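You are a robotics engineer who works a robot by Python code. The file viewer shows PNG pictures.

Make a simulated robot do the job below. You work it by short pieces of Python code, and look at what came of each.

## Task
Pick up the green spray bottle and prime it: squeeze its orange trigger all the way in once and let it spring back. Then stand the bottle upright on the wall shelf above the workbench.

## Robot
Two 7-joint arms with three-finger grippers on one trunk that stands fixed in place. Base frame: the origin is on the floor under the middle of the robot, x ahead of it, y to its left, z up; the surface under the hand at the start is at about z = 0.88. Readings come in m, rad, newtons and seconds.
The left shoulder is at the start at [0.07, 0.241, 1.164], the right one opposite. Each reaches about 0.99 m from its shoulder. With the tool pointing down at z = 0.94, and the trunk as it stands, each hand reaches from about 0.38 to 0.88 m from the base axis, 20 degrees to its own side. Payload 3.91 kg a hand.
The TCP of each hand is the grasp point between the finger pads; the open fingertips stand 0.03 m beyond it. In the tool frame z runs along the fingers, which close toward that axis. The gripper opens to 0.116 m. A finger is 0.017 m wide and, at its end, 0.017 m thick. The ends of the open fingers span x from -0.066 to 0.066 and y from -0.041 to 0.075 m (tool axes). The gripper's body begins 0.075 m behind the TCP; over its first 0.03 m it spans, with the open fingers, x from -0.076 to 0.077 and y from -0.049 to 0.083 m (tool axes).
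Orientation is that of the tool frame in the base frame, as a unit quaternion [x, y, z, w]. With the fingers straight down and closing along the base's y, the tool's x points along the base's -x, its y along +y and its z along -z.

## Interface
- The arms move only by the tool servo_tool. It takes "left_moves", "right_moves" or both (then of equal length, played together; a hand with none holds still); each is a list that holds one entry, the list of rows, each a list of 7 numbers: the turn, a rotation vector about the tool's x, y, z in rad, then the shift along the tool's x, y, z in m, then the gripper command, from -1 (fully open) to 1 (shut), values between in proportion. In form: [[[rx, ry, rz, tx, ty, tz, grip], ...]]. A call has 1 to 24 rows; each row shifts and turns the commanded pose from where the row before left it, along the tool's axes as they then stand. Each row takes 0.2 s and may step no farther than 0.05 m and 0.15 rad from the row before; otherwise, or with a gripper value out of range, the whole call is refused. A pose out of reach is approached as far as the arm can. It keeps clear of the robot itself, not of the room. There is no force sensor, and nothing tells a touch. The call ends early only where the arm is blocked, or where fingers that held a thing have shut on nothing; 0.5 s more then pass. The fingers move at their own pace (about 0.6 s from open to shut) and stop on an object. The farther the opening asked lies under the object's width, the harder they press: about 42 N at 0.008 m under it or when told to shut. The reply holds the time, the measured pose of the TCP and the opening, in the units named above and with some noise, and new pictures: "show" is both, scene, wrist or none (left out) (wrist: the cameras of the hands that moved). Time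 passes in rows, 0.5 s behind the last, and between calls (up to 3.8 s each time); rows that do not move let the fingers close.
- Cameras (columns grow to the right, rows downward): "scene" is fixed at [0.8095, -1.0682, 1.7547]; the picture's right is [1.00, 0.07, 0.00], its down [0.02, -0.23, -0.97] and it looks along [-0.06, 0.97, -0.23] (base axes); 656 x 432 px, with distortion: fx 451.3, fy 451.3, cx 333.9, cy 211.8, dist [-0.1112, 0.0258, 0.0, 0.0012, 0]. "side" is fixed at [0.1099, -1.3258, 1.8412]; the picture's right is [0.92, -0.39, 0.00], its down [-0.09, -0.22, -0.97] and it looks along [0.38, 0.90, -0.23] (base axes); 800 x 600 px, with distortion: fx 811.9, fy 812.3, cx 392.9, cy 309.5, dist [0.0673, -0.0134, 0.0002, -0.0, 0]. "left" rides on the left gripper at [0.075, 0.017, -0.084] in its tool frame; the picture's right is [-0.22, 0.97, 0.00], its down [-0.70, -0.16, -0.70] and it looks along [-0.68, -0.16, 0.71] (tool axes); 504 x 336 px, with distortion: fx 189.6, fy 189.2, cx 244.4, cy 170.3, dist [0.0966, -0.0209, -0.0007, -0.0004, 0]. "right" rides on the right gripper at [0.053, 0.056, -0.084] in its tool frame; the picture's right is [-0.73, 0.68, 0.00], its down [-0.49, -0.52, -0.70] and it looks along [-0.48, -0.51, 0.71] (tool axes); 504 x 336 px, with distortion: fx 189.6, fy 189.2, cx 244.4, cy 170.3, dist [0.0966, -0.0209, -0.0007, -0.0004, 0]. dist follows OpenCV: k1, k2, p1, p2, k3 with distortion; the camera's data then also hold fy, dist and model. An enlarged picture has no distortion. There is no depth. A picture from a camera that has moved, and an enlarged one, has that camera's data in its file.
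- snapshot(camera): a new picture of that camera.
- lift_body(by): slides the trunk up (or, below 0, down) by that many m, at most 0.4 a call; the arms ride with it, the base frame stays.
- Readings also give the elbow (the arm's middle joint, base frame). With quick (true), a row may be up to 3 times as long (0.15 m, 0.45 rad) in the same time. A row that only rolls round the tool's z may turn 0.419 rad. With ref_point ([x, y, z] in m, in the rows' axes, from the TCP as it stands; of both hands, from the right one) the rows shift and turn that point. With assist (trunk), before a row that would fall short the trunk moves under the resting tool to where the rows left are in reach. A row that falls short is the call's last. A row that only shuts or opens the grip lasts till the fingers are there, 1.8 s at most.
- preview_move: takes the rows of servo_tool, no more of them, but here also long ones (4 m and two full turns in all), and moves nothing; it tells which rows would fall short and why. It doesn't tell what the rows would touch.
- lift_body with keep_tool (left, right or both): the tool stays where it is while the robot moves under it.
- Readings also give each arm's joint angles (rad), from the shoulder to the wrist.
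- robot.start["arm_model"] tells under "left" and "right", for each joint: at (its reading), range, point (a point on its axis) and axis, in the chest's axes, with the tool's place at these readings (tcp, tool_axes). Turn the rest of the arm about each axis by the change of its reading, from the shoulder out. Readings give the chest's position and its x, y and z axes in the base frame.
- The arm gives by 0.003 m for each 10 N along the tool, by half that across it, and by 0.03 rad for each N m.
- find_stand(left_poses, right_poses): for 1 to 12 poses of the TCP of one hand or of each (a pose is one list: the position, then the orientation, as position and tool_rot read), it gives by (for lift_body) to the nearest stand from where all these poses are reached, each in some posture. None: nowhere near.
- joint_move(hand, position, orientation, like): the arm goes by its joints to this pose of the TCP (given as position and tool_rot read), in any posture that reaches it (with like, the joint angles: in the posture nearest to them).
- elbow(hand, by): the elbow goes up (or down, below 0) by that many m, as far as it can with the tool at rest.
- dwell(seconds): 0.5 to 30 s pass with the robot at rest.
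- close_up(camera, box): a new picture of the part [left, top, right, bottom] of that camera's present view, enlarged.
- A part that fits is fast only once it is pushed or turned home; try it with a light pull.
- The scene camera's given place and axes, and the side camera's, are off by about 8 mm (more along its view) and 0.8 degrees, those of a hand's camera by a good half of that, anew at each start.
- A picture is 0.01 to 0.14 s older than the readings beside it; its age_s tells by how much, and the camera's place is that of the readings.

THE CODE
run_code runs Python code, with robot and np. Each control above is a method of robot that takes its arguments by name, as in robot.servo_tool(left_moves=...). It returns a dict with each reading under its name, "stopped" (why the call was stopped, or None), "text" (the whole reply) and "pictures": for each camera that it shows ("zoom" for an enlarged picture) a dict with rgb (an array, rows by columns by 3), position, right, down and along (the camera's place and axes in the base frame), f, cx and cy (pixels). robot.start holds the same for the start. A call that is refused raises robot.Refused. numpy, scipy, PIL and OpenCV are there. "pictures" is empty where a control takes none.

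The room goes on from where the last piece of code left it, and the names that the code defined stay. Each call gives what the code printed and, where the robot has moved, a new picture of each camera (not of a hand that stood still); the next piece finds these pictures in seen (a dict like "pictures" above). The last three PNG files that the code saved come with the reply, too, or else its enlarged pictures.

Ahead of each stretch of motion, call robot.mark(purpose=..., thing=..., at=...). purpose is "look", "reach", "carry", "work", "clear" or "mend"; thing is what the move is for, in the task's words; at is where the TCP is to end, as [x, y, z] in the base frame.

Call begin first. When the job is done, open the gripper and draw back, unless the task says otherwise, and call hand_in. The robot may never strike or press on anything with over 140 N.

Request:
begin()

```text
The code runs in /workdir/runs/start0.
t: 0.0
left_position: [0.6143, 0.2412, 1.2807]
left_tool_rot: [-0.001, 1.0, 0.0, 0.0]
left_finger_gap: 0.116
left_joint angles: [2.677, 0.447, 0.628, 1.326, 0.044, -1.995, 1.084]
left_elbow: [0.2471, 0.382, 1.4575]
right_position: [0.6144, -0.2416, 1.2811]
right_tool_rot: [0.0, 1.0, 0.0, -0.001]
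right_finger_gap: 0.1164
right_joint angles: [2.801, 0.187, 0.234, 1.325, 2.313, 1.836, 2.74]
right_elbow: [0.2242, -0.3022, 1.497]
trunk travel left (down, up): [-0.701, 0.139]
chest position: [0.0052, 0.0013, 1.1635]
chest axes: [[1.0, 0.0, -0.0039], [0.0, 1.0, -0.0002], [0.0039, 0.0002, 1.0]]
at 0 s; pictures: scene, right, left, side
```

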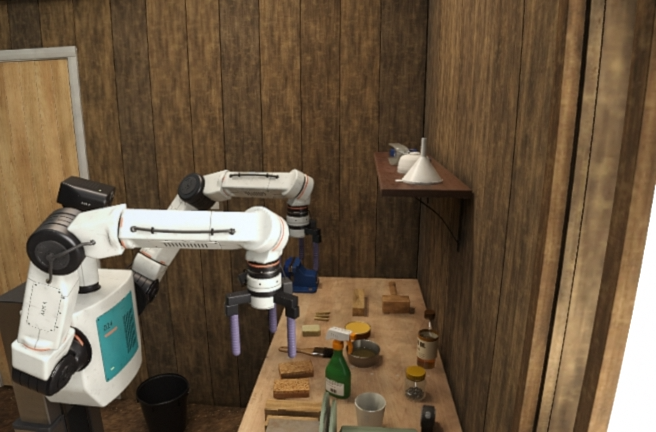

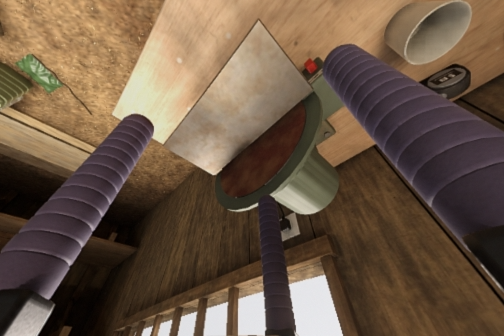

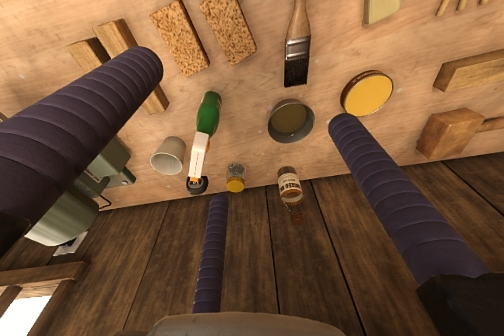

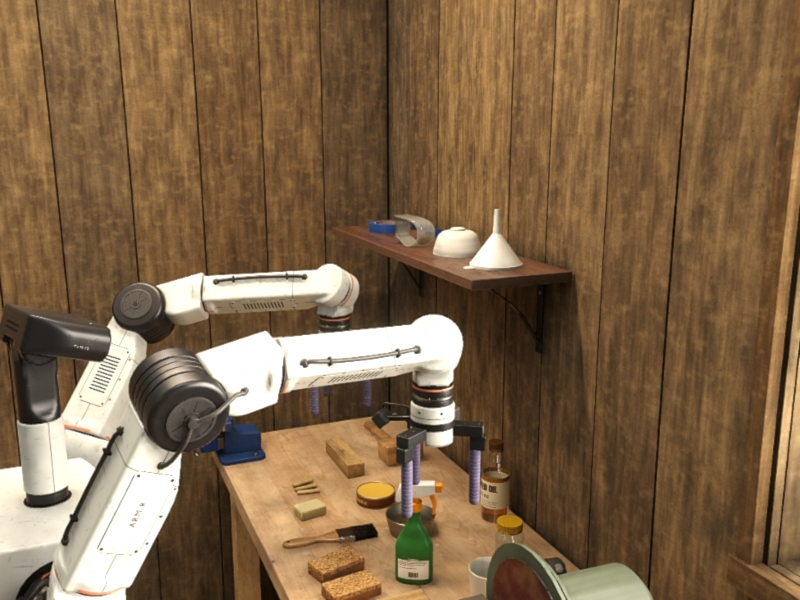

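```python
import json
print(robot.start.keys())
print(robot.start['text'])
print(json.dumps(robot.start['arm_model'],indent=0)[:5000])
for k,v in robot.start['pictures'].items():
    print(k,{a:b for a,b in v.items() if a!='rgb'})
z1=robot.close_up(camera='side',box=[355,460,475,600])
z2=robot.close_up(camera='scene',box=[295,315,385,410])
z3=robot.close_up(camera='left',box=[160,80,250,205])
for z in (z1,z2,z3):
    print({a:(b if a!='rgb' else b.shape) for a,b in z['pictures']['zoom'].items()})
```

```text
dict_keys(['stopped', 'text', 't', 'left_position', 'left_tool_rot', 'left_finger_gap', 'left_joint angles', 'left_elbow', 'right_position', 'right_tool_rot', 'right_finger_gap', 'right_joint angles', 'right_elbow', 'trunk travel left (down, up)', 'chest position', 'chest axes', 'pictures', 'arm_model'])
t: 0.0
left_position: [0.6143, 0.2412, 1.2807]
left_tool_rot: [-0.001, 1.0, 0.0, 0.0]
left_finger_gap: 0.116
left_joint angles: [2.677, 0.447, 0.628, 1.326, 0.044, -1.995, 1.084]
left_elbow: [0.2471, 0.382, 1.4575]
right_position: [0.6144, -0.2416, 1.2811]
right_tool_rot: [0.0, 1.0, 0.0, -0.001]
right_finger_gap: 0.1164
right_joint angles: [2.801, 0.187, 0.234, 1.325, 2.313, 1.836, 2.74]
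right_elbow: [0.2242, -0.3022, 1.497]
trunk travel left (down, up): [-0.701, 0.139]
chest position: [0.0052, 0.0013, 1.1635]
chest axes: [[1.0, 0.0, -0.0039], [0.0, 1.0, -0.0002], [0.0039, 0.0002, 1.0]]
{
"left": {
"at": [
2.67664,
0.44628,
0.62797,
1.32662,
0.04328,
-1.99561,
1.08367
],
"range": [
[
-1.15192,
2.96706
],
[
-0.40143,
2.56563
],
[
-2.56563,
2.56563
],
[
0.03491,
2.51327
],
[
-2.86234,
2.86234
],
[
-2.86234,
2.86234
],
[
-3.00197,
3.00197
]
],
"point": [
[
0.0655,
0.1648,
0.0007
],
[
0.0655,
0.2407,
0.0007
],
[
0.11,
0.2886,
0.0904
],
[
0.2413,
0.3831,
0.2954
],
[
0.3608,
0.3498,
0.3302
],
[
0.602,
0.2411,
0.3478
],
[
0.6024,
0.2411,
0.2928
]
],
"axis": [
[
0.0,
-1.0,
-0.0002
],
[
-0.8956,
-0.0001,
0.4449
],
[
-0.4013,
-0.4314,
-0.808
],
[
0.3708,
0.7301,
-0.574
],
[
-0.9097,
0.41,
-0.0662
],
[
-0.7688,
-0.4061,
0.494
],
[
-0.008,
0.0,
1.0
]
],
"slides": [
false,
false,
false,
false,
false,
false,
false
],
"tcp": [
0.6038,
0.241,
0.1228
],
"tool_axes": [
[
-1.0,
-0.0009,
-0.008
],
[
-0.0009,
1.0,
0.0
],
[
0.008,
0.0,
-1.0
]
]
},
"right": {
"at": [
2.8009,
0.18605,
0.23422,
1.32505,
2.31186,
1.83609,
2.73964
],
"range": [
[
-1.15192,
2.96706
],
[
-0.40143,
2.56563
],
[
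-2.56563,
2.56563
],
[
0.03491,
2.51327
],
[
-2.86234,
2.86234
],
[
-2.86234,
2.86234
],
[
-3.00197,
3.00197
]
],
"point": [
[
0.0655,
-0.1654,
0.0006
],
[
0.0655,
-0.2413,
0.0006
],
[
0.1015,
-0.2618,
0.1036
],
[
0.216,
-0.3024,
0.3347
],
[
0.3415,
-0.2881,
0.3604
],
[
0.6022,
-0.2414,
0.348
],
[
0.6026,
-0.2414,
0.293
]
],
"axis": [
[
0.0,
-1.0,
-0.0002
],
[
0.9438,
0.0001,
-0.3304
],
[
0.3247,
-0.1853,
0.9275
],
[
-0.1595,
0.9559,
0.2468
],
[
0.9832,
0.1762,
-0.0468
],
[
0.3422,
0.7971,
-0.4975
],
[
0.0068,
0.0004,
-1.0
]
],
"slides": [
false,
false,
false,
false,
false,
false,
false
],
"tcp": [
0.6037,
-0.2413,
0.123
],
"tool_axes": [
[
-1.0,
0.0,
-0.0068
],
[
0.0,
1.0,
0.0004
],
[
0.0068,
0.0004,
-1.0
]
]
}
}
scene {'position': array([ 0.8095, -1.0682,  1.7547]), 'right': array([0.9979, 0.0653, 0.    ]), 'down': array([ 0.0151, -0.2312, -0.9728]), 'along': array([-0.0635,  0.9707, -0.2317]), 'f': 451.3, 'cx': 333.9, 'cy': 211.8, 'fy': 451.3, 'dist': array([-0.1112,  0.0258,  0.    ,  0.0012,  0.    ]), 'model': 'radial', 'age_s': 0.055}
right {'position': array([ 0.5611, -0.1853,  1.3658]), 'right': array([7.319e-01, 6.814e-01, 2.000e-04]), 'down': array([ 0.4868, -0.5231,  0.6996]), 'along': array([ 0.4768, -0.5119, -0.7146]), 'f': 189.6, 'cx': 244.4, 'cy': 170.3, 'fy': 189.2, 'dist': array([ 0.0966, -0.0209, -0.0007, -0.0004,  0.    ]), 'model': 'radial', 'age_s': 0.025}
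left {'position': array([0.5385, 0.2584, 1.3647]), 'right': array([ 2.232e-01,  9.747e-01, -6.000e-04]), 'down': array([ 0.6957, -0.1589,  0.7005]), 'along': array([ 0.6828, -0.1568, -0.7136]), 'f': 189.6, 'cx': 244.4, 'cy': 170.3, 'fy': 189.2, 'dist': array([ 0.0966, -0.0209, -0.0007, -0.0004,  0.    ]), 'model': 'radial', 'age_s': 0.038}
side {'position': array([ 0.1099, -1.3258,  1.8412]), 'right': array([ 0.9225, -0.3859,  0.    ]), 'down': array([-0.0906, -0.2166, -0.972 ]), 'along': array([ 0.3752,  0.8967, -0.2348]), 'f': 811.9, 'cx': 392.9, 'cy': 309.5, 'fy': 812.3, 'dist': array([ 0.0673, -0.0134,  0.0002, -0.    ,  0.    ]), 'model': 'radial', 'age_s': 0.069}
{'position': array([ 0.1099, -1.3258,  1.8412]), 'right': array([ 0.9225, -0.3859,  0.    ]), 'down': array([-0.0906, -0.2166, -0.972 ]), 'along': array([ 0.3752,  0.8967, -0.2348]), 'f': 3542.2, 'cx': 304.0, 'cy': -654.5, 'age_s': 0.069, 'rgb': (602, 800, 3)}
{'position': array([ 0.8095, -1.0682,  1.7547]), 'right': array([0.9979, 0.0653, 0.    ]), 'down': array([ 0.0151, -0.2312, -0.9728]), 'along': array([-0.0635,  0.9707, -0.2317]), 'f': 1995.7, 'cx': 300.7, 'cy': -459.3, 'age_s': 0.055, 'rgb': (437, 656, 3)}
{'position': array([0.5385, 0.2584, 1.3647]), 'right': array([ 2.232e-01,  9.747e-01, -6.000e-04]), 'down': array([ 0.6957, -0.1589,  0.7005]), 'along': array([ 0.6828, -0.1568, -0.7136]), 'f': 510.4, 'cx': 355.7, 'cy': 238.3, 'age_s': 0.038, 'rgb': (332, 504, 3)}
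at 0 s; pictures: 002_zoom.png, 003_zoom.png, 004_zoom.png
```

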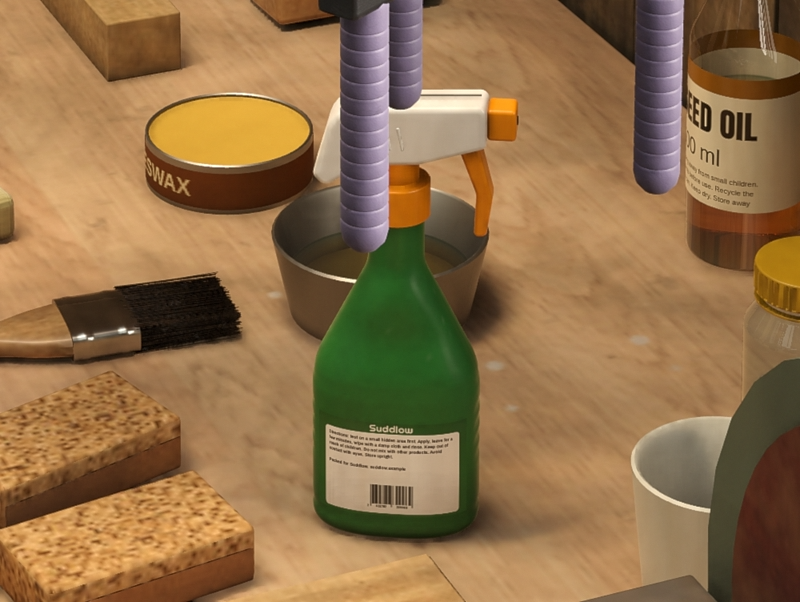

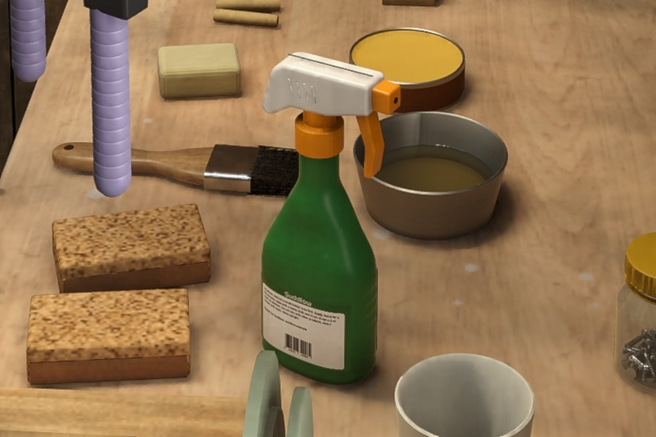

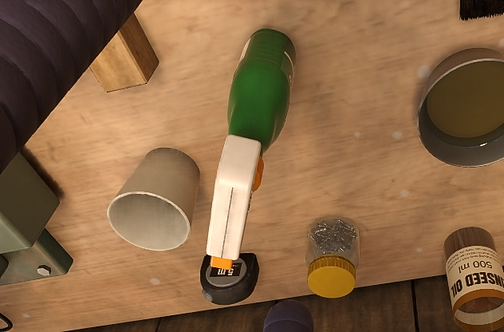

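```python
import cv2
from PIL import Image
from scipy.spatial.transform import Rotation as R
Z1=z1['pictures']['zoom'];Z2=z2['pictures']['zoom'];Z3=z3['pictures']['zoom']
P0=robot.start['pictures']
def ray(c,u,v):
    x=(u-c['cx'])/c['f']; y=(v-c['cy'])/c.get('fy',c['f'])
    if 'dist' in c:
        K=np.array([[c['f'],0,c['cx']],[0,c['fy'],c['cy']],[0,0,1]])
        x,y=cv2.undistortPointsIter(np.array([[[u,v]]],float),K,np.array(c['dist']),None,None,(3,100,1e-9))[0,0]
    d=x*np.array(c['right'])+y*np.array(c['down'])+np.array(c['along'])
    return np.array(c['position']),d/np.linalg.norm(d)
def proj(c,p):
    p=np.atleast_2d(p)-c['position']
    q=np.stack([p@c['right'],p@c['down'],p@c['along']],1)
    K=np.array([[c['f'],0,c['cx']],[0,c.get('fy',c['f']),c['cy']],[0,0,1]])
    return cv2.projectPoints(q,np.zeros(3),np.zeros(3),K,np.array(c.get('dist',np.zeros(5)),float))[0].reshape(-1,2)
def tri(*obs):
    A=np.zeros((3,3));b=np.zeros(3);rs=[]
    for c,u,v in obs:
        o,d=ray(c,u,v);M=np.eye(3)-np.outer(d,d);A+=M;b+=M@o;rs.append((o,M))
    p=np.linalg.solve(A,b)
    return p.round(4),[round(float(np.linalg.norm(M@(p-o))),4) for o,M in rs]
def onz(c,u,v,z):
    o,d=ray(c,u,v);return (o+d*(z-o[2])/d[2]).round(4)
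def zoom(cam,box):
    return robot.close_up(camera=cam,box=box)['pictures']['zoom']
np.set_printoptions(suppress=True,precision=4,linewidth=160)
print('nozzle',tri((Z1,518,120),(Z2,396,98),(Z3,222,266)))
print('seam front',tri((Z1,484,94),(Z2,375,76),(Z3,222,256)))
Z4=zoom('side',[320,190,590,370])
Z5=zoom('scene',[360,125,490,212])
Z6=zoom('side',[385,470,455,525])
```

```text
nozzle (array([0.8019, 0.0877, 1.0956]), [0.0188, 0.0183, 0.0029])
seam front (array([0.7869, 0.0972, 1.1053]), [0.0177, 0.0181, 0.004])
at 0 s; pictures: 005_zoom.png, 006_zoom.png, 007_zoom.png
```

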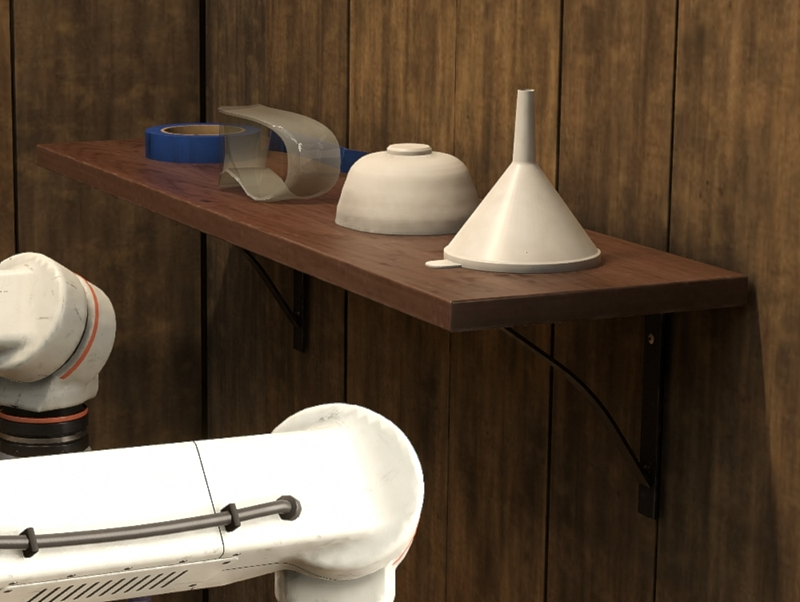

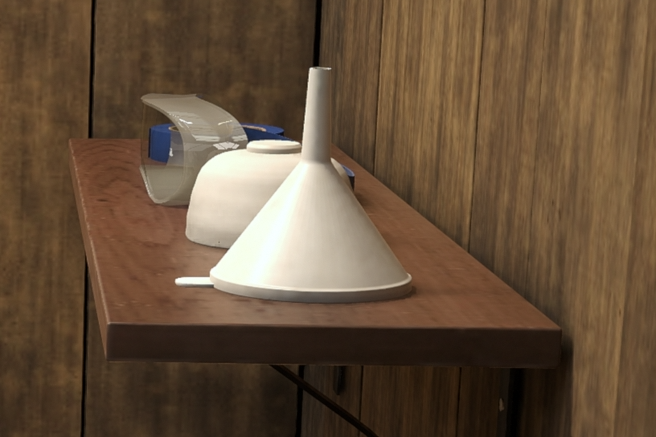

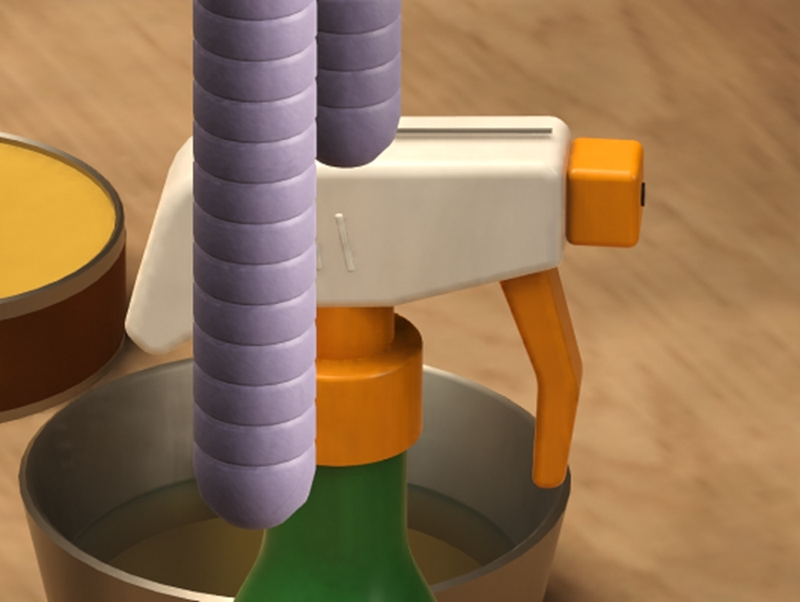

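```python
Z7=zoom('side',[365,385,525,525])
Z8=zoom('scene',[205,255,335,370])
Z9=zoom('side',[280,330,400,430])
```

```text
at 0 s; pictures: 008_zoom.png, 009_zoom.png, 010_zoom.png
```

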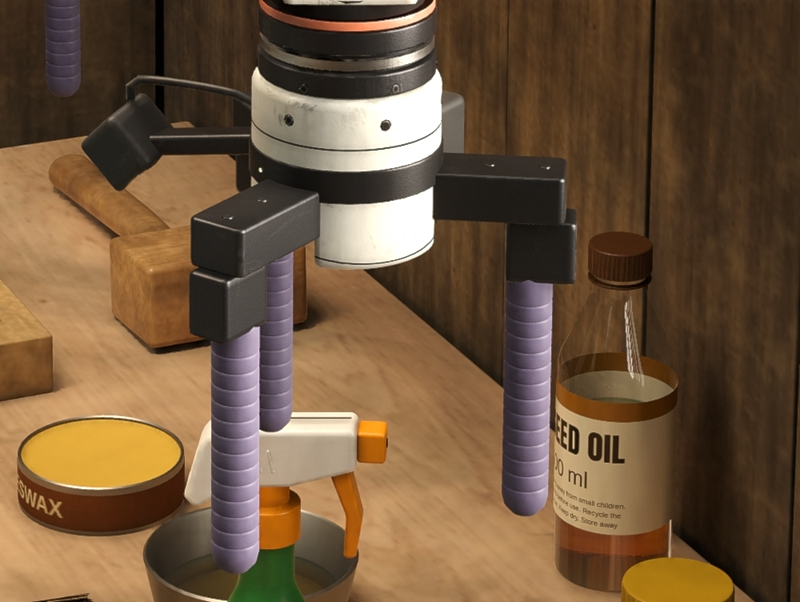

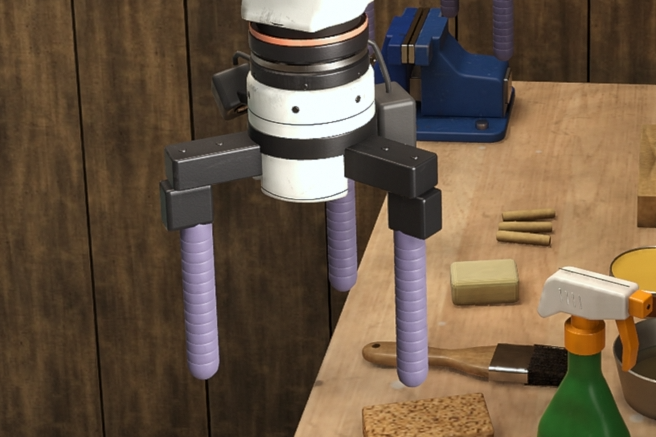

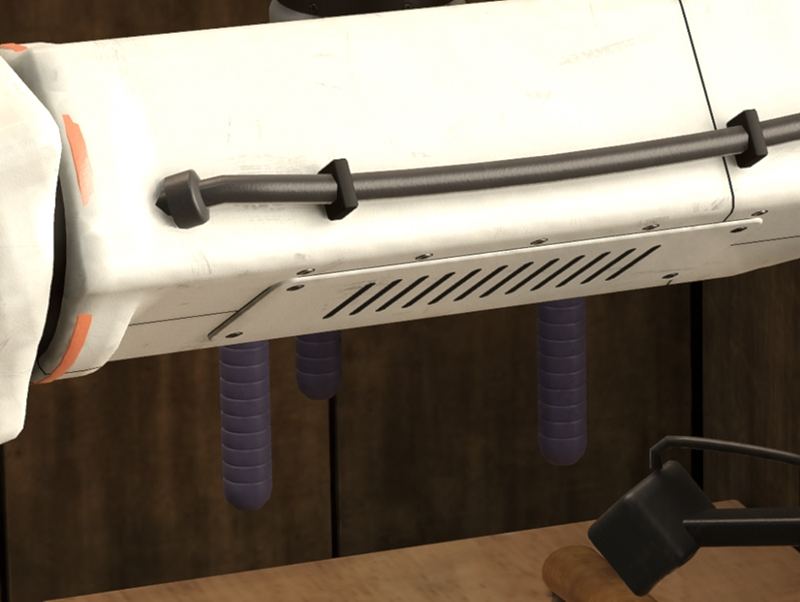

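```python
Z10=zoom('scene',[260,205,370,300])
Z11=zoom('scene',[270,270,450,390])
Z12=zoom('side',[270,420,540,600])
```

```text
at 0 s; pictures: 011_zoom.png, 012_zoom.png, 013_zoom.png
```

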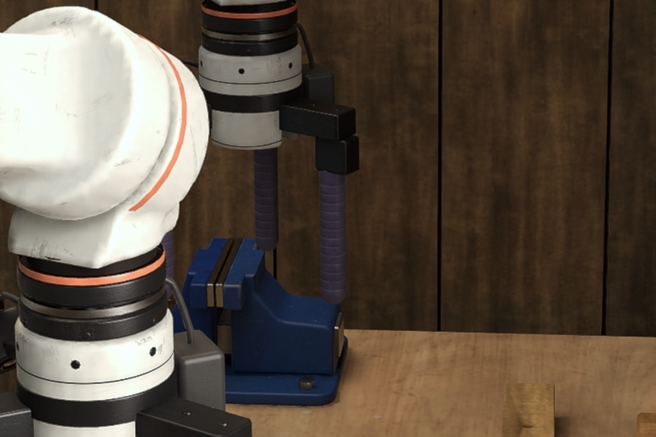

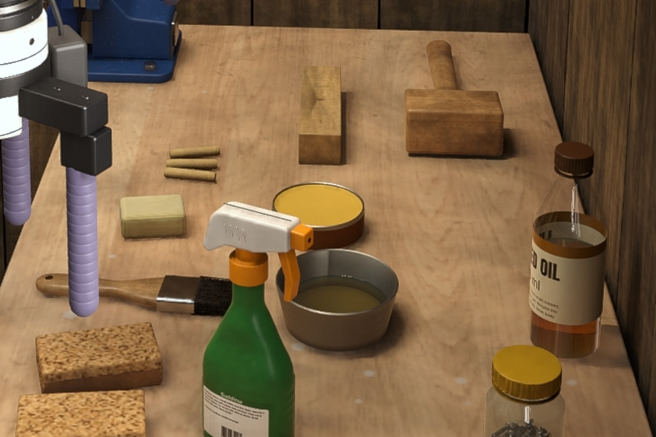

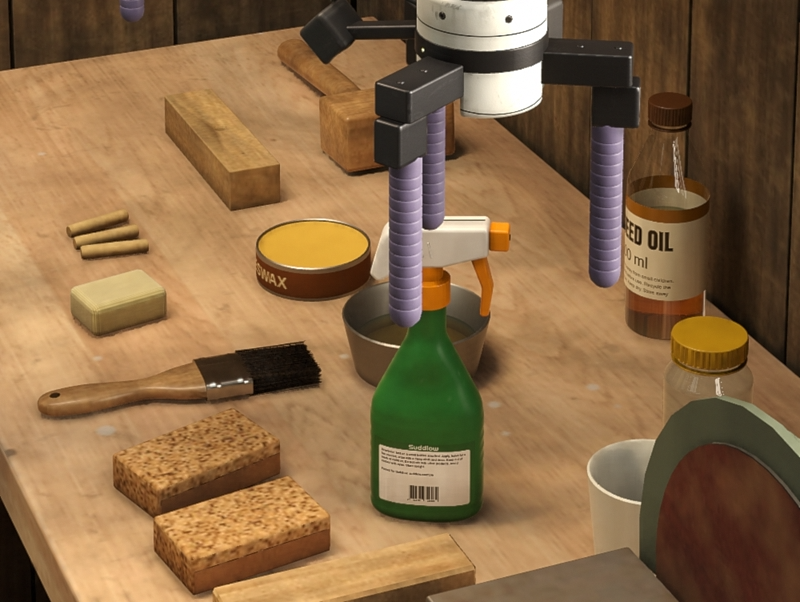

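```python
Z13=zoom('left',[140,0,330,130])
Z14=zoom('left',[310,0,504,170])
Z15=zoom('left',[150,110,320,235])
for n,Z in (('a',Z13),('b',Z14),('c',Z15)):
    Image.fromarray(Z['rgb']).resize((Z['rgb'].shape[1]*2,Z['rgb'].shape[0]*2),Image.LANCZOS).save(n+'.png')
```

```text
at 0 s; pictures: a.png, b.png, c.png
```

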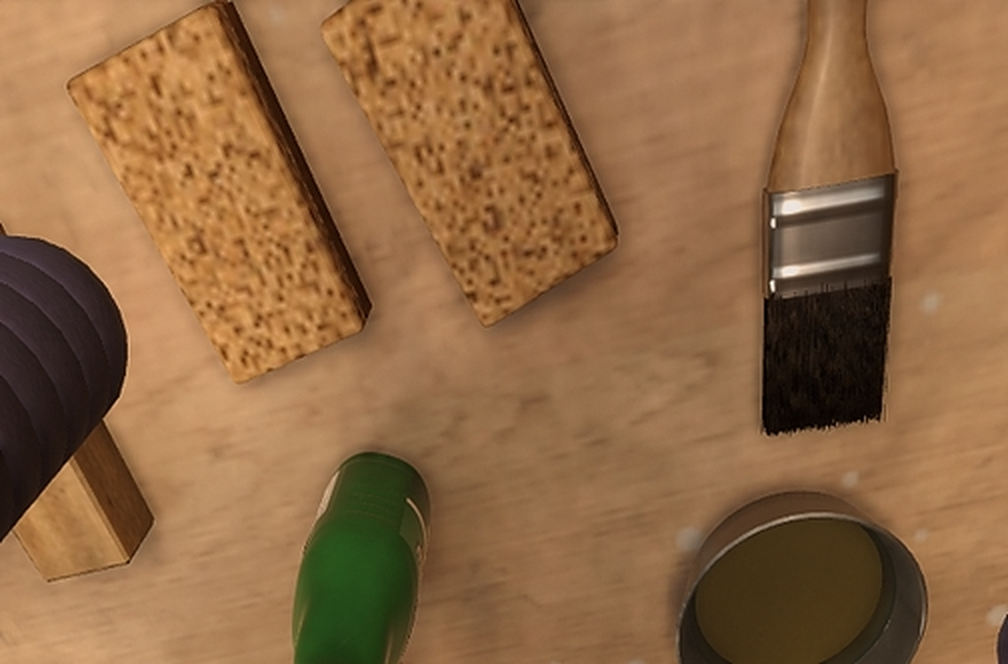

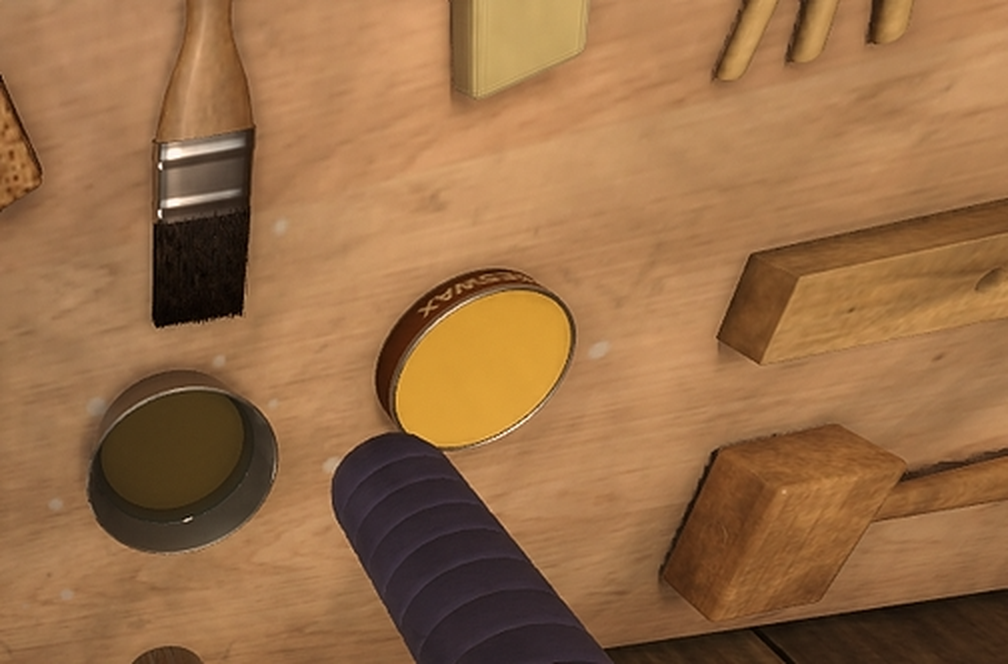

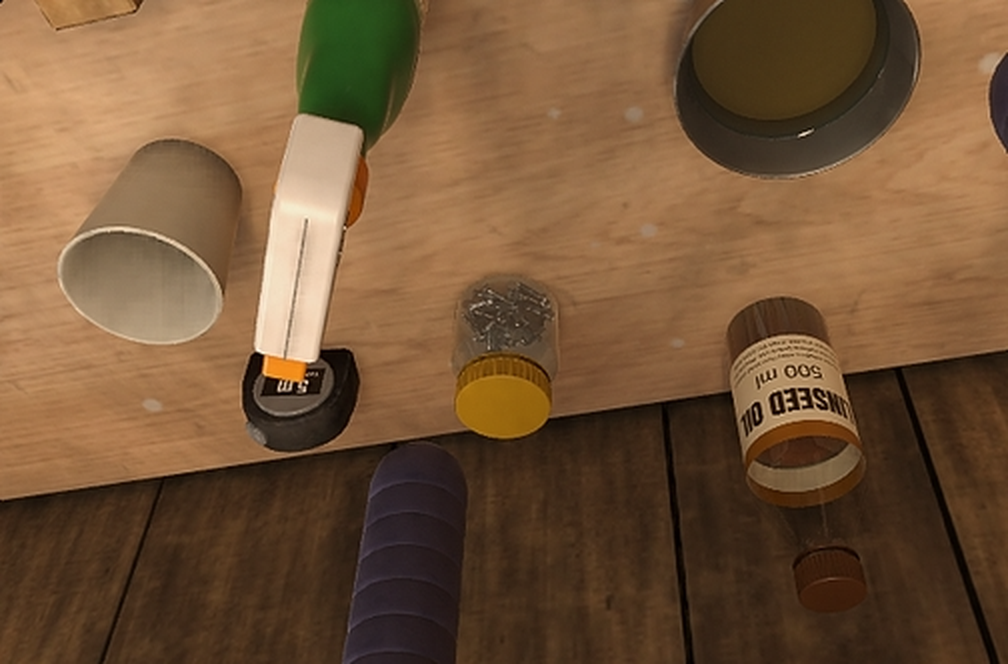

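```python
from scipy.optimize import least_squares
S=robot.start
def pose(r,h): return np.array(r[h+'_position']),R.from_quat(r[h+'_tool_rot'])
FR=0.0665
def fing(k,rad=FR,z=0.0215):
    a={'y':90,'+x':-30,'-x':210}[k]
    return np.array([rad*np.cos(np.radians(a)),rad*np.sin(np.radians(a)),z])
def tp(r,h,v):
    p,q=pose(r,h);return p+q.apply(v)
for Z,n in ((Z1,'side'),(Z2,'scene'),(Z3,'left'),(Z4,'side'),(Z5,'scene'),(Z6,'side'),(Z7,'side'),(Z8,'scene'),(Z9,'side'),(Z10,'scene'),(Z11,'scene'),(Z12,'side'),(Z13,'left'),(Z14,'left'),(Z15,'left')): Z['name']=n
for n in P0: P0[n]['name']=n
def zoom(cam,box):
    Z=robot.close_up(camera=cam,box=[int(b) for b in box])['pictures']['zoom'];Z['name']=cam;return Z
known=[(tp(S,'right',fing('+x')),Z7,235.5,551),(tp(S,'right',fing('y')),Z7,271.5,411.5),(tp(S,'right',fing('-x')),Z7,525.5,493),
(tp(S,'right',fing('+x')),Z8,203.5,365),(tp(S,'right',fing('y')),Z8,343.5,278),(tp(S,'right',fing('-x')),Z8,412.5,372),
(tp(S,'left',fing('+x')),Z9,248,487),(tp(S,'left',fing('y')),Z9,319,378),(tp(S,'left',fing('-x')),Z9,562.5,442),
(tp(S,'left',fing('y')),Z10,266,240),(tp(S,'left',fing('-x')),Z10,332.5,291)]
h=lambda Z,u,v:(Z,u/2-.25,v/2-.25)
LM={
'wb1':[(Z11,299,134),(Z12,231,173),h(Z14,798,277)],
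'wb2':[(Z11,340,135),(Z12,279,164),h(Z14,762,363)],
'wb3':[(Z11,299,164),(Z12,232,210),h(Z14,750,254)],
'wb4':[(Z11,340,165),(Z12,280,202),h(Z14,719,339)],
'c1a':[(Z2,31,294),(Z12,153,518),h(Z13,215,5)],
'c1b':[(Z2,189,289),(Z12,289,476),h(Z13,363,322)],
'c1c':[(Z2,190,349),(Z12,330,514),h(Z13,238,383)],
'c1d':[(Z2,26,361),(Z12,193,570),h(Z13,68,86)],
'c2b':[(Z2,198,203),(Z12,232,408),h(Z13,615,245)],
'c2c':[(Z2,211,251),(Z12,280,441),h(Z13,486,326)],
'c2d':[(Z2,59,277),(Z12,160,498),h(Z13,322,25)],
's1':[(Z2,471,268),(Z1,493,366),h(Z15,633,115)],
's2':[(Z2,458,302),(Z1,511,408),h(Z15,554,113)],
's3':[(Z2,585,277),(Z1,640,340),h(Z15,648,231)],
'wax':[(Z2,407,55.5),(Z1,229,132),h(Z14,484,366)],
'oil':[(Z11,574,149),(Z12,670.5,101),h(Z15,832,590)],
'jar':[(Z11,527,362),(Z12,710,333),h(Z15,503,404)],
'seamf':[(Z1,482,95),(Z2,375,76),h(Z15,286,357)],
'seamb':[(Z2,289,55),h(Z15,306,219)],
'sh_nf':[(Z4,451,302),(Z5,108,324)],
'sh_nfb':[(Z4,451,332),(Z5,107,361)],
'sh_nb':[(Z4,747,277),(Z5,561,329)],
'sh_ff':[(Z4,37,145),(Z5,69,139)],
'funtip':[(Z4,526,91),(Z5,320,68.5)],
'funtab':[(Z4,426,263),(Z5,176,280)],
'bowl':[(Z4,409,147),(Z5,274,144)],
'nozzle':[(Z1,518,120),(Z2,395,100)],
'trigtip':[(Z1,481,234),(Z2,370,175)],
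}
names=['scene','side','left','right']
CORR={n:np.zeros(6) for n in names}
def cor(c,C=None):
    C=C or CORR
    d=C[c['name']]
    M=np.stack([c['right'],c['down'],c['along']],1)
    U,_,V=np.linalg.svd(M);M=U@V
    M2=M@R.from_rotvec(d[:3]).as_matrix()
    o=dict(c);o['right'],o['down'],o['along']=M2.T;o['position']=np.array(c['position'])+M@d[3:]
    return o
def angres(c,u,v,p):
    o,d=ray(c,u,v);e=(p-o);e=e/np.linalg.norm(e)-d
    return np.array([e@c['right'],e@c['down'],e@c['along']])
SIG={'scene':0.0007,'side':0.0005,'left':0.003,'right':0.003}
def BA():
    global CORR,PT
    keys=list(LM)
    x0=np.concatenate([CORR[n] for n in names]+[tri(*LM[k])[0] for k in keys])
    def f(x):
        C={n:x[6*i:6*i+6] for i,n in enumerate(names)};r=[]
        P={k:x[24+3*i:27+3*i] for i,k in enumerate(keys)}
        for n in names:
            s=1 if n in('scene','side') else .55
            r+=list(C[n][:3]/(0.012*s))+list(C[n][3:]/(np.array([.007,.007,.012])*s))
        for p,c,u,v in known: r+=list(angres(cor(c,C),u,v,p)/(SIG[c['name']]*1.3))
        for k in keys:
            for c,u,v in LM[k]: r+=list(angres(cor(c,C),u,v,P[k])/SIG[c['name']])
        zs=np.array([P[k][2] for k in('s1','s2','s3','wb3','wb4')]);r+=list((zs-zs.mean())/0.001)
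        zs=np.array([P[k][2] for k in('sh_nf','sh_nb','sh_ff')]);r+=list((zs-zs.mean())/0.001)
        return np.array(r)
    s=least_squares(f,x0,loss='soft_l1')
    CORR={n:s.x[6*i:6*i+6] for i,n in enumerate(names)}
    PT={k:s.x[24+3*i:27+3*i] for i,k in enumerate(keys)}
    print('rms',np.sqrt(np.mean(s.fun**2)),np.abs(s.fun).max())
    for n in names: print(n,CORR[n])
    for k in keys: print(k,PT[k],tri(*[(cor(c),u,v) for c,u,v in LM[k]])[1])
    for p,c,u,v in known: print(c['name'],(proj(cor(c),p)[0]-[u,v]).round(1),end='; ')
BA()
```

```text
rms 0.376295351420703 2.9393062850013236
scene [-0.0071  0.003   0.0008 -0.0034  0.0024 -0.0036]
side [ 0.0079 -0.0097  0.002  -0.0019 -0.0022  0.0049]
left [ 0.003  -0.0019  0.0003  0.0033 -0.0006 -0.0029]
right [-0.  0. -0. -0. -0. -0.]
wb1 [0.7761 0.6491 0.9191] [0.0004, 0.0005, 0.0002]
wb2 [0.8243 0.6511 0.9188] [0.0002, 0.0001, 0.0003]
wb3 [0.7766 0.6499 0.8809] [0.0004, 0.0006, 0.0004]
wb4 [0.8249 0.651  0.8807] [0.0007, 0.0004, 0.0011]
c1a [0.5424 0.142  0.9083] [0.0011, 0.0008, 0.0007]
c1b [0.6499 0.157  0.9075] [0.0014, 0.0002, 0.0015]
c1c [0.6586 0.0968 0.9072] [0.0024, 0.0024, 0.0001]
c1d [0.5511 0.0789 0.9022] [0.0008, 0.0, 0.0008]
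c2b [0.6439 0.2626 0.9085] [0.0014, 0.0011, 0.0006]
c2c [0.6611 0.2053 0.9069] [0.0004, 0.0004, 0.0002]
c2d [0.5567 0.1739 0.9019] [0.0011, 0.0012, 0.0005]
s1 [0.8504 0.2354 0.8807] [0.0005, 0.0013, 0.0013]
s2 [0.8402 0.1928 0.8808] [0.0002, 0.0007, 0.0005]
s3 [0.9344 0.2295 0.8809] [0.0011, 0.0002, 0.0013]
wax [0.8003 0.5021 0.9073] [0.0011, 0.0012, 0.0021]
oil [1.0376 0.2992 1.081 ] [0.0006, 0.0003, 0.0007]
jar [0.9797 0.1295 0.9672] [0.0006, 0.0006, 0.001]
seamf [0.7806 0.1045 1.1062] [0.0006, 0.0007, 0.0003]
seamb [0.7233 0.1351 1.1028] [0.0001, 0.0001]
sh_nf [0.8597 0.1018 1.5279] [0.0002, 0.0002]
sh_nfb [0.8596 0.1007 1.5078] [0.0001, 0.0001]
sh_nb [1.0971 0.103  1.5277] [0.0, 0.0]
sh_ff [0.8604 1.0038 1.5278] [0.0, 0.0]
funtip [0.9812 0.2218 1.6534] [0.0001, 0.0001]
funtab [0.9043 0.2262 1.5309] [0.0004, 0.0004]
bowl [0.9783 0.4032 1.5909] [0.0002, 0.0002]
nozzle [0.7946 0.0946 1.0949] [0.0, 0.0]
trigtip [0.7787 0.1017 1.0354] [0.0003, 0.0003]
side [-0.4 -0.7]; side [-0.6 -0.6]; side [0.  0.7]; scene [-0.2 -0.2]; scene [-0.2  0. ]; scene [0.5 0.4]; side [-0.6 -0.1]; side [ 0.  -0.3]; side [0.3 0.3]; scene [ 0.2 -0.4]; scene [0.4 0.9];
at 0 s; pictures: none, as the robot has not moved
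```

```python
Z16=zoom('side',[360,195,490,285])
Z17=zoom('scene',[365,135,440,185])
Z18=zoom('scene',[315,320,370,360])
for n,Z in (('a',Z16),('b',Z17),('c',Z18)):
    s=1 if n=='a' else 2
    Image.fromarray(Z['rgb']).resize((Z['rgb'].shape[1]*s,Z['rgb'].shape[0]*s),Image.LANCZOS).save(n+'.png')
```

```text
at 0 s; pictures: a.png, b.png, c.png
```

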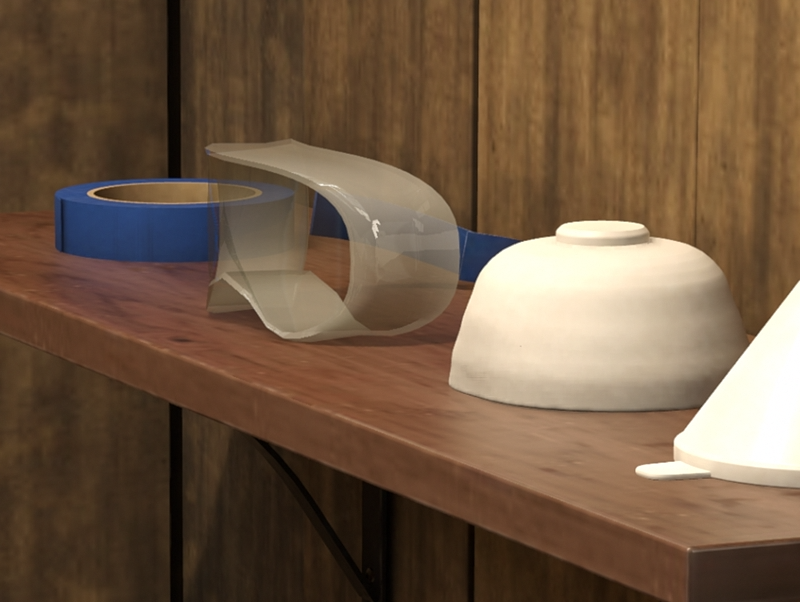

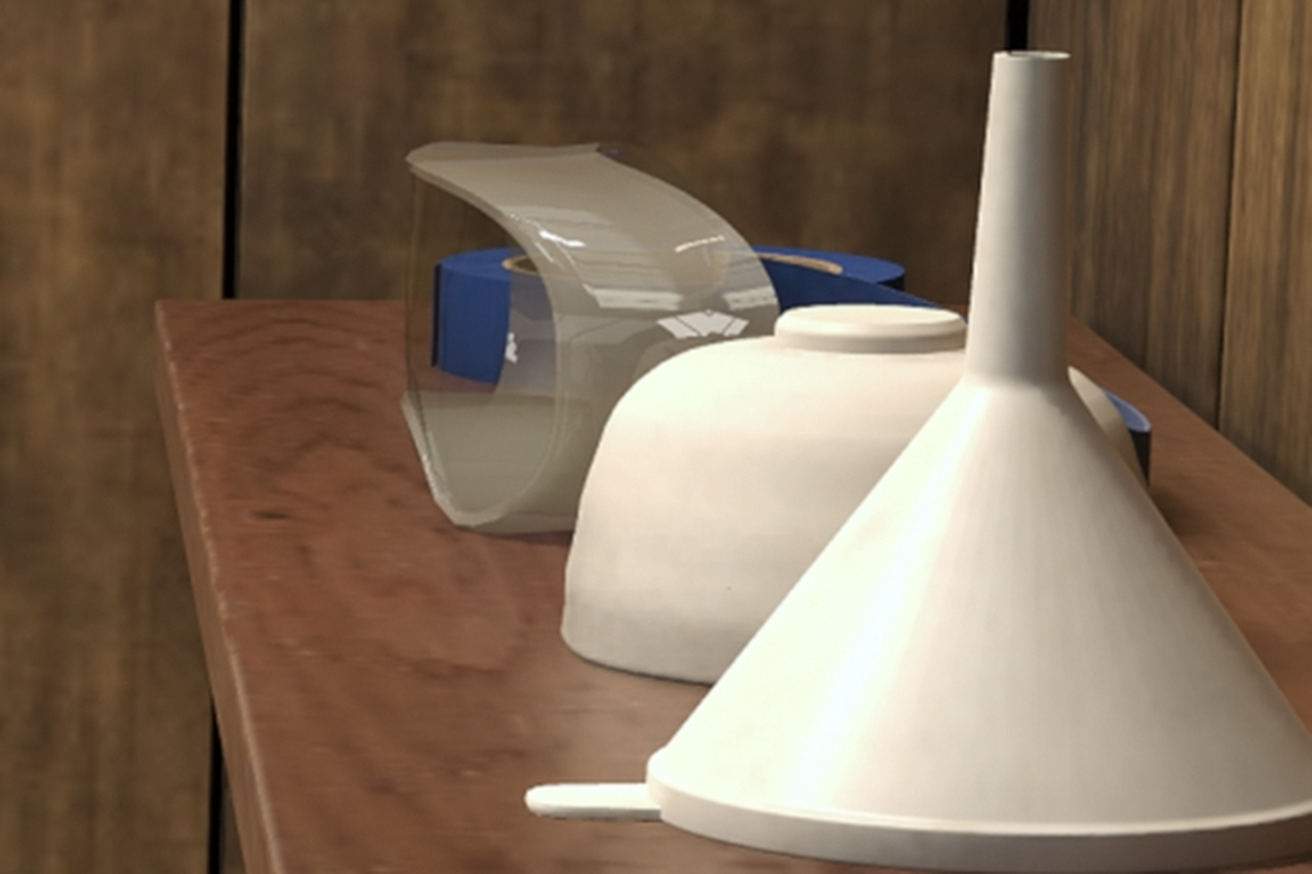

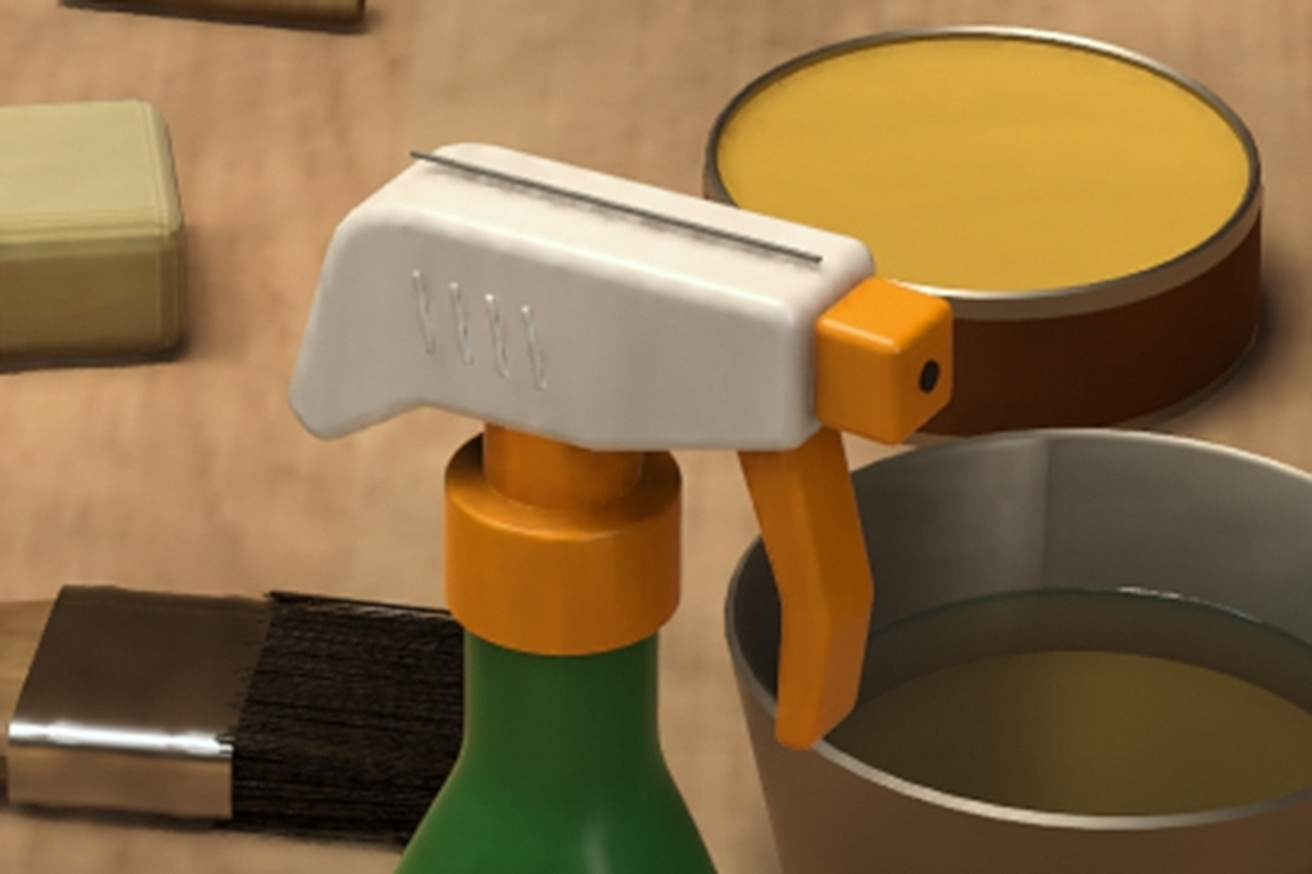

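```python
def T(*obs): return tri(*[(cor(c),u,v) for c,u,v in obs])
sf=T((Z6,551,130),h(Z18,821,260),h(Z15,286,357));print('seam f',sf)
print('seam b',T(h(Z18,412,153),h(Z15,306,219)),onz(cor(Z18),*h(Z18,412,153)[1:],sf[0][2]),onz(cor(Z15),*h(Z15,306,219)[1:],sf[0][2]),onz(cor(Z15),*h(Z15,286,357)[1:],sf[0][2]),onz(cor(Z6),400,130,sf[0][2]),onz(cor(Z6),551,130,sf[0][2]),onz(cor(Z18),*h(Z18,821,260)[1:],sf[0][2]))
print('noz',T((Z6,644,193),h(Z18,930,376)))
print('neck',T((Z1,397,245),(Z2,319,172)))
# shelf stuff
for nm,pts in (('gog',[(208,313),(285,339),(385,337),(440,320),(458,280)]),('bowl',[(449,385),(480,400),(600,411),(690,408)]),('tape',[(56,250),(160,262)]),('fun',[(675,455),(720,480),(790,487)])):
    print(nm,[onz(cor(Z16),u,v,1.528)[:2] for u,v in pts])
for u,v in [(402,405),(465,530),(570,532),(562,635),(700,682),(648,790),(990,870)]: print(onz(cor(Z17),*h(Z17,u,v)[1:],1.528))
print('gog top',T((Z16,206,149),h(Z17,407,157)))
```

```text
seam f (array([0.7801, 0.1043, 1.1063]), [0.0003, 0.0003, 0.0003])
seam b (array([0.7227, 0.1354, 1.1035]), [0.0003, 0.0003]) [0.7229 0.1299 1.1063] [0.721  0.1368 1.1063] [0.7805 0.1042 1.1063] [0.7536 0.1158 1.1063] [0.78   0.1048 1.1063] [0.7802 0.1037 1.1063]
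noz (array([0.7952, 0.0954, 1.0945]), [0.0003, 0.0003])
neck (array([0.744 , 0.1227, 1.0252]), [0.001, 0.001])
gog [array([0.9163, 0.6534]), array([0.9176, 0.5723]), array([0.9578, 0.5606]), array([0.9988, 0.5948]), array([1.0572, 0.7018])]
bowl [array([0.9297, 0.437 ]), array([0.9254, 0.3997]), array([0.9562, 0.3584]), array([0.9906, 0.3508])]
tape [array([0.9275, 0.8692]), array([0.9569, 0.811 ])]
fun [array([0.9379, 0.2617]), array([0.9291, 0.2107]), array([0.9449, 0.1889])]
[0.913  0.7799 1.528 ]
[0.9145 0.5651 1.528 ]
[0.9363 0.5634 1.528 ]
[0.924  0.4194 1.528 ]
[0.9451 0.3632 1.528 ]
[0.9256 0.2447 1.528 ]
[0.974  0.1722 1.528 ]
gog top (array([0.9037, 0.6241, 1.6012]), [0.0009, 0.0009])
at 0 s; pictures: none, as the robot has not moved
```

```python
YAW=np.radians(-28.5)
bx=np.array([np.cos(YAW),np.sin(YAW),0]);by=np.array([-bx[1],bx[0],0]);ez=np.array([0,0,1.])
B0=np.array([0.7442,0.1233,0.8805])
def rectify(c,o,ax,ay,xr,yr,res=0.00025,grid=0.01,fn='a.png',alpha=0.35):
    xs=np.arange(xr[0],xr[1],res);ys=np.arange(yr[1],yr[0],-res)
    X,Y=np.meshgrid(xs,ys)
    P=o+X[...,None]*ax+Y[...,None]*ay
    uv=proj(cor(c),P.reshape(-1,3)).reshape(*X.shape,2).astype(np.float32)
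    im=cv2.remap(np.ascontiguousarray(c['rgb']),uv[...,0],uv[...,1],cv2.INTER_CUBIC)
    ov=im.copy()
    for x in np.arange(np.ceil(xr[0]/grid),xr[1]/grid):
        u=int(round((x*grid-xr[0])/res));cv2.line(ov,(u,0),(u,im.shape[0]),(0,255,255),1)
    for y in np.arange(np.ceil(yr[0]/grid),yr[1]/grid):
        v=int(round((yr[1]-y*grid)/res));cv2.line(ov,(0,v),(im.shape[1],v),(0,255,255),1)
    im=cv2.addWeighted(im,1-alpha,ov,alpha,0)
    for x in np.arange(np.ceil(xr[0]/grid),xr[1]/grid):
        u=int(round((x*grid-xr[0])/res));cv2.putText(im,str(int(round(x*grid*1000))),(u-10,12),0,.35,(255,255,255),1)
    for y in np.arange(np.ceil(yr[0]/grid),yr[1]/grid):
        v=int(round((yr[1]-y*grid)/res));cv2.putText(im,str(int(round(y*grid*1000))),(0,v+4),0,.35,(255,255,255),1)
    if fn: Image.fromarray(im).save(fn)
    return im
a=rectify(Z1,B0,bx,ez,(-.07,.08),(-.02,.24),fn=None)
b=rectify(Z2,B0,bx,ez,(-.07,.08),(-.02,.24),fn=None)
Image.fromarray(np.hstack([a,b])).save('a.png')
rectify(Z6,B0,bx,ez,(-.06,.07),(.13,.24),res=.000125,fn='b.png');
rectify(Z3,B0+ez*0.07,bx,by,(-.10,.08),(-.06,.06),res=.00025,fn='c.png');
```

```text
at 0 s; pictures: a.png, b.png, c.png
```

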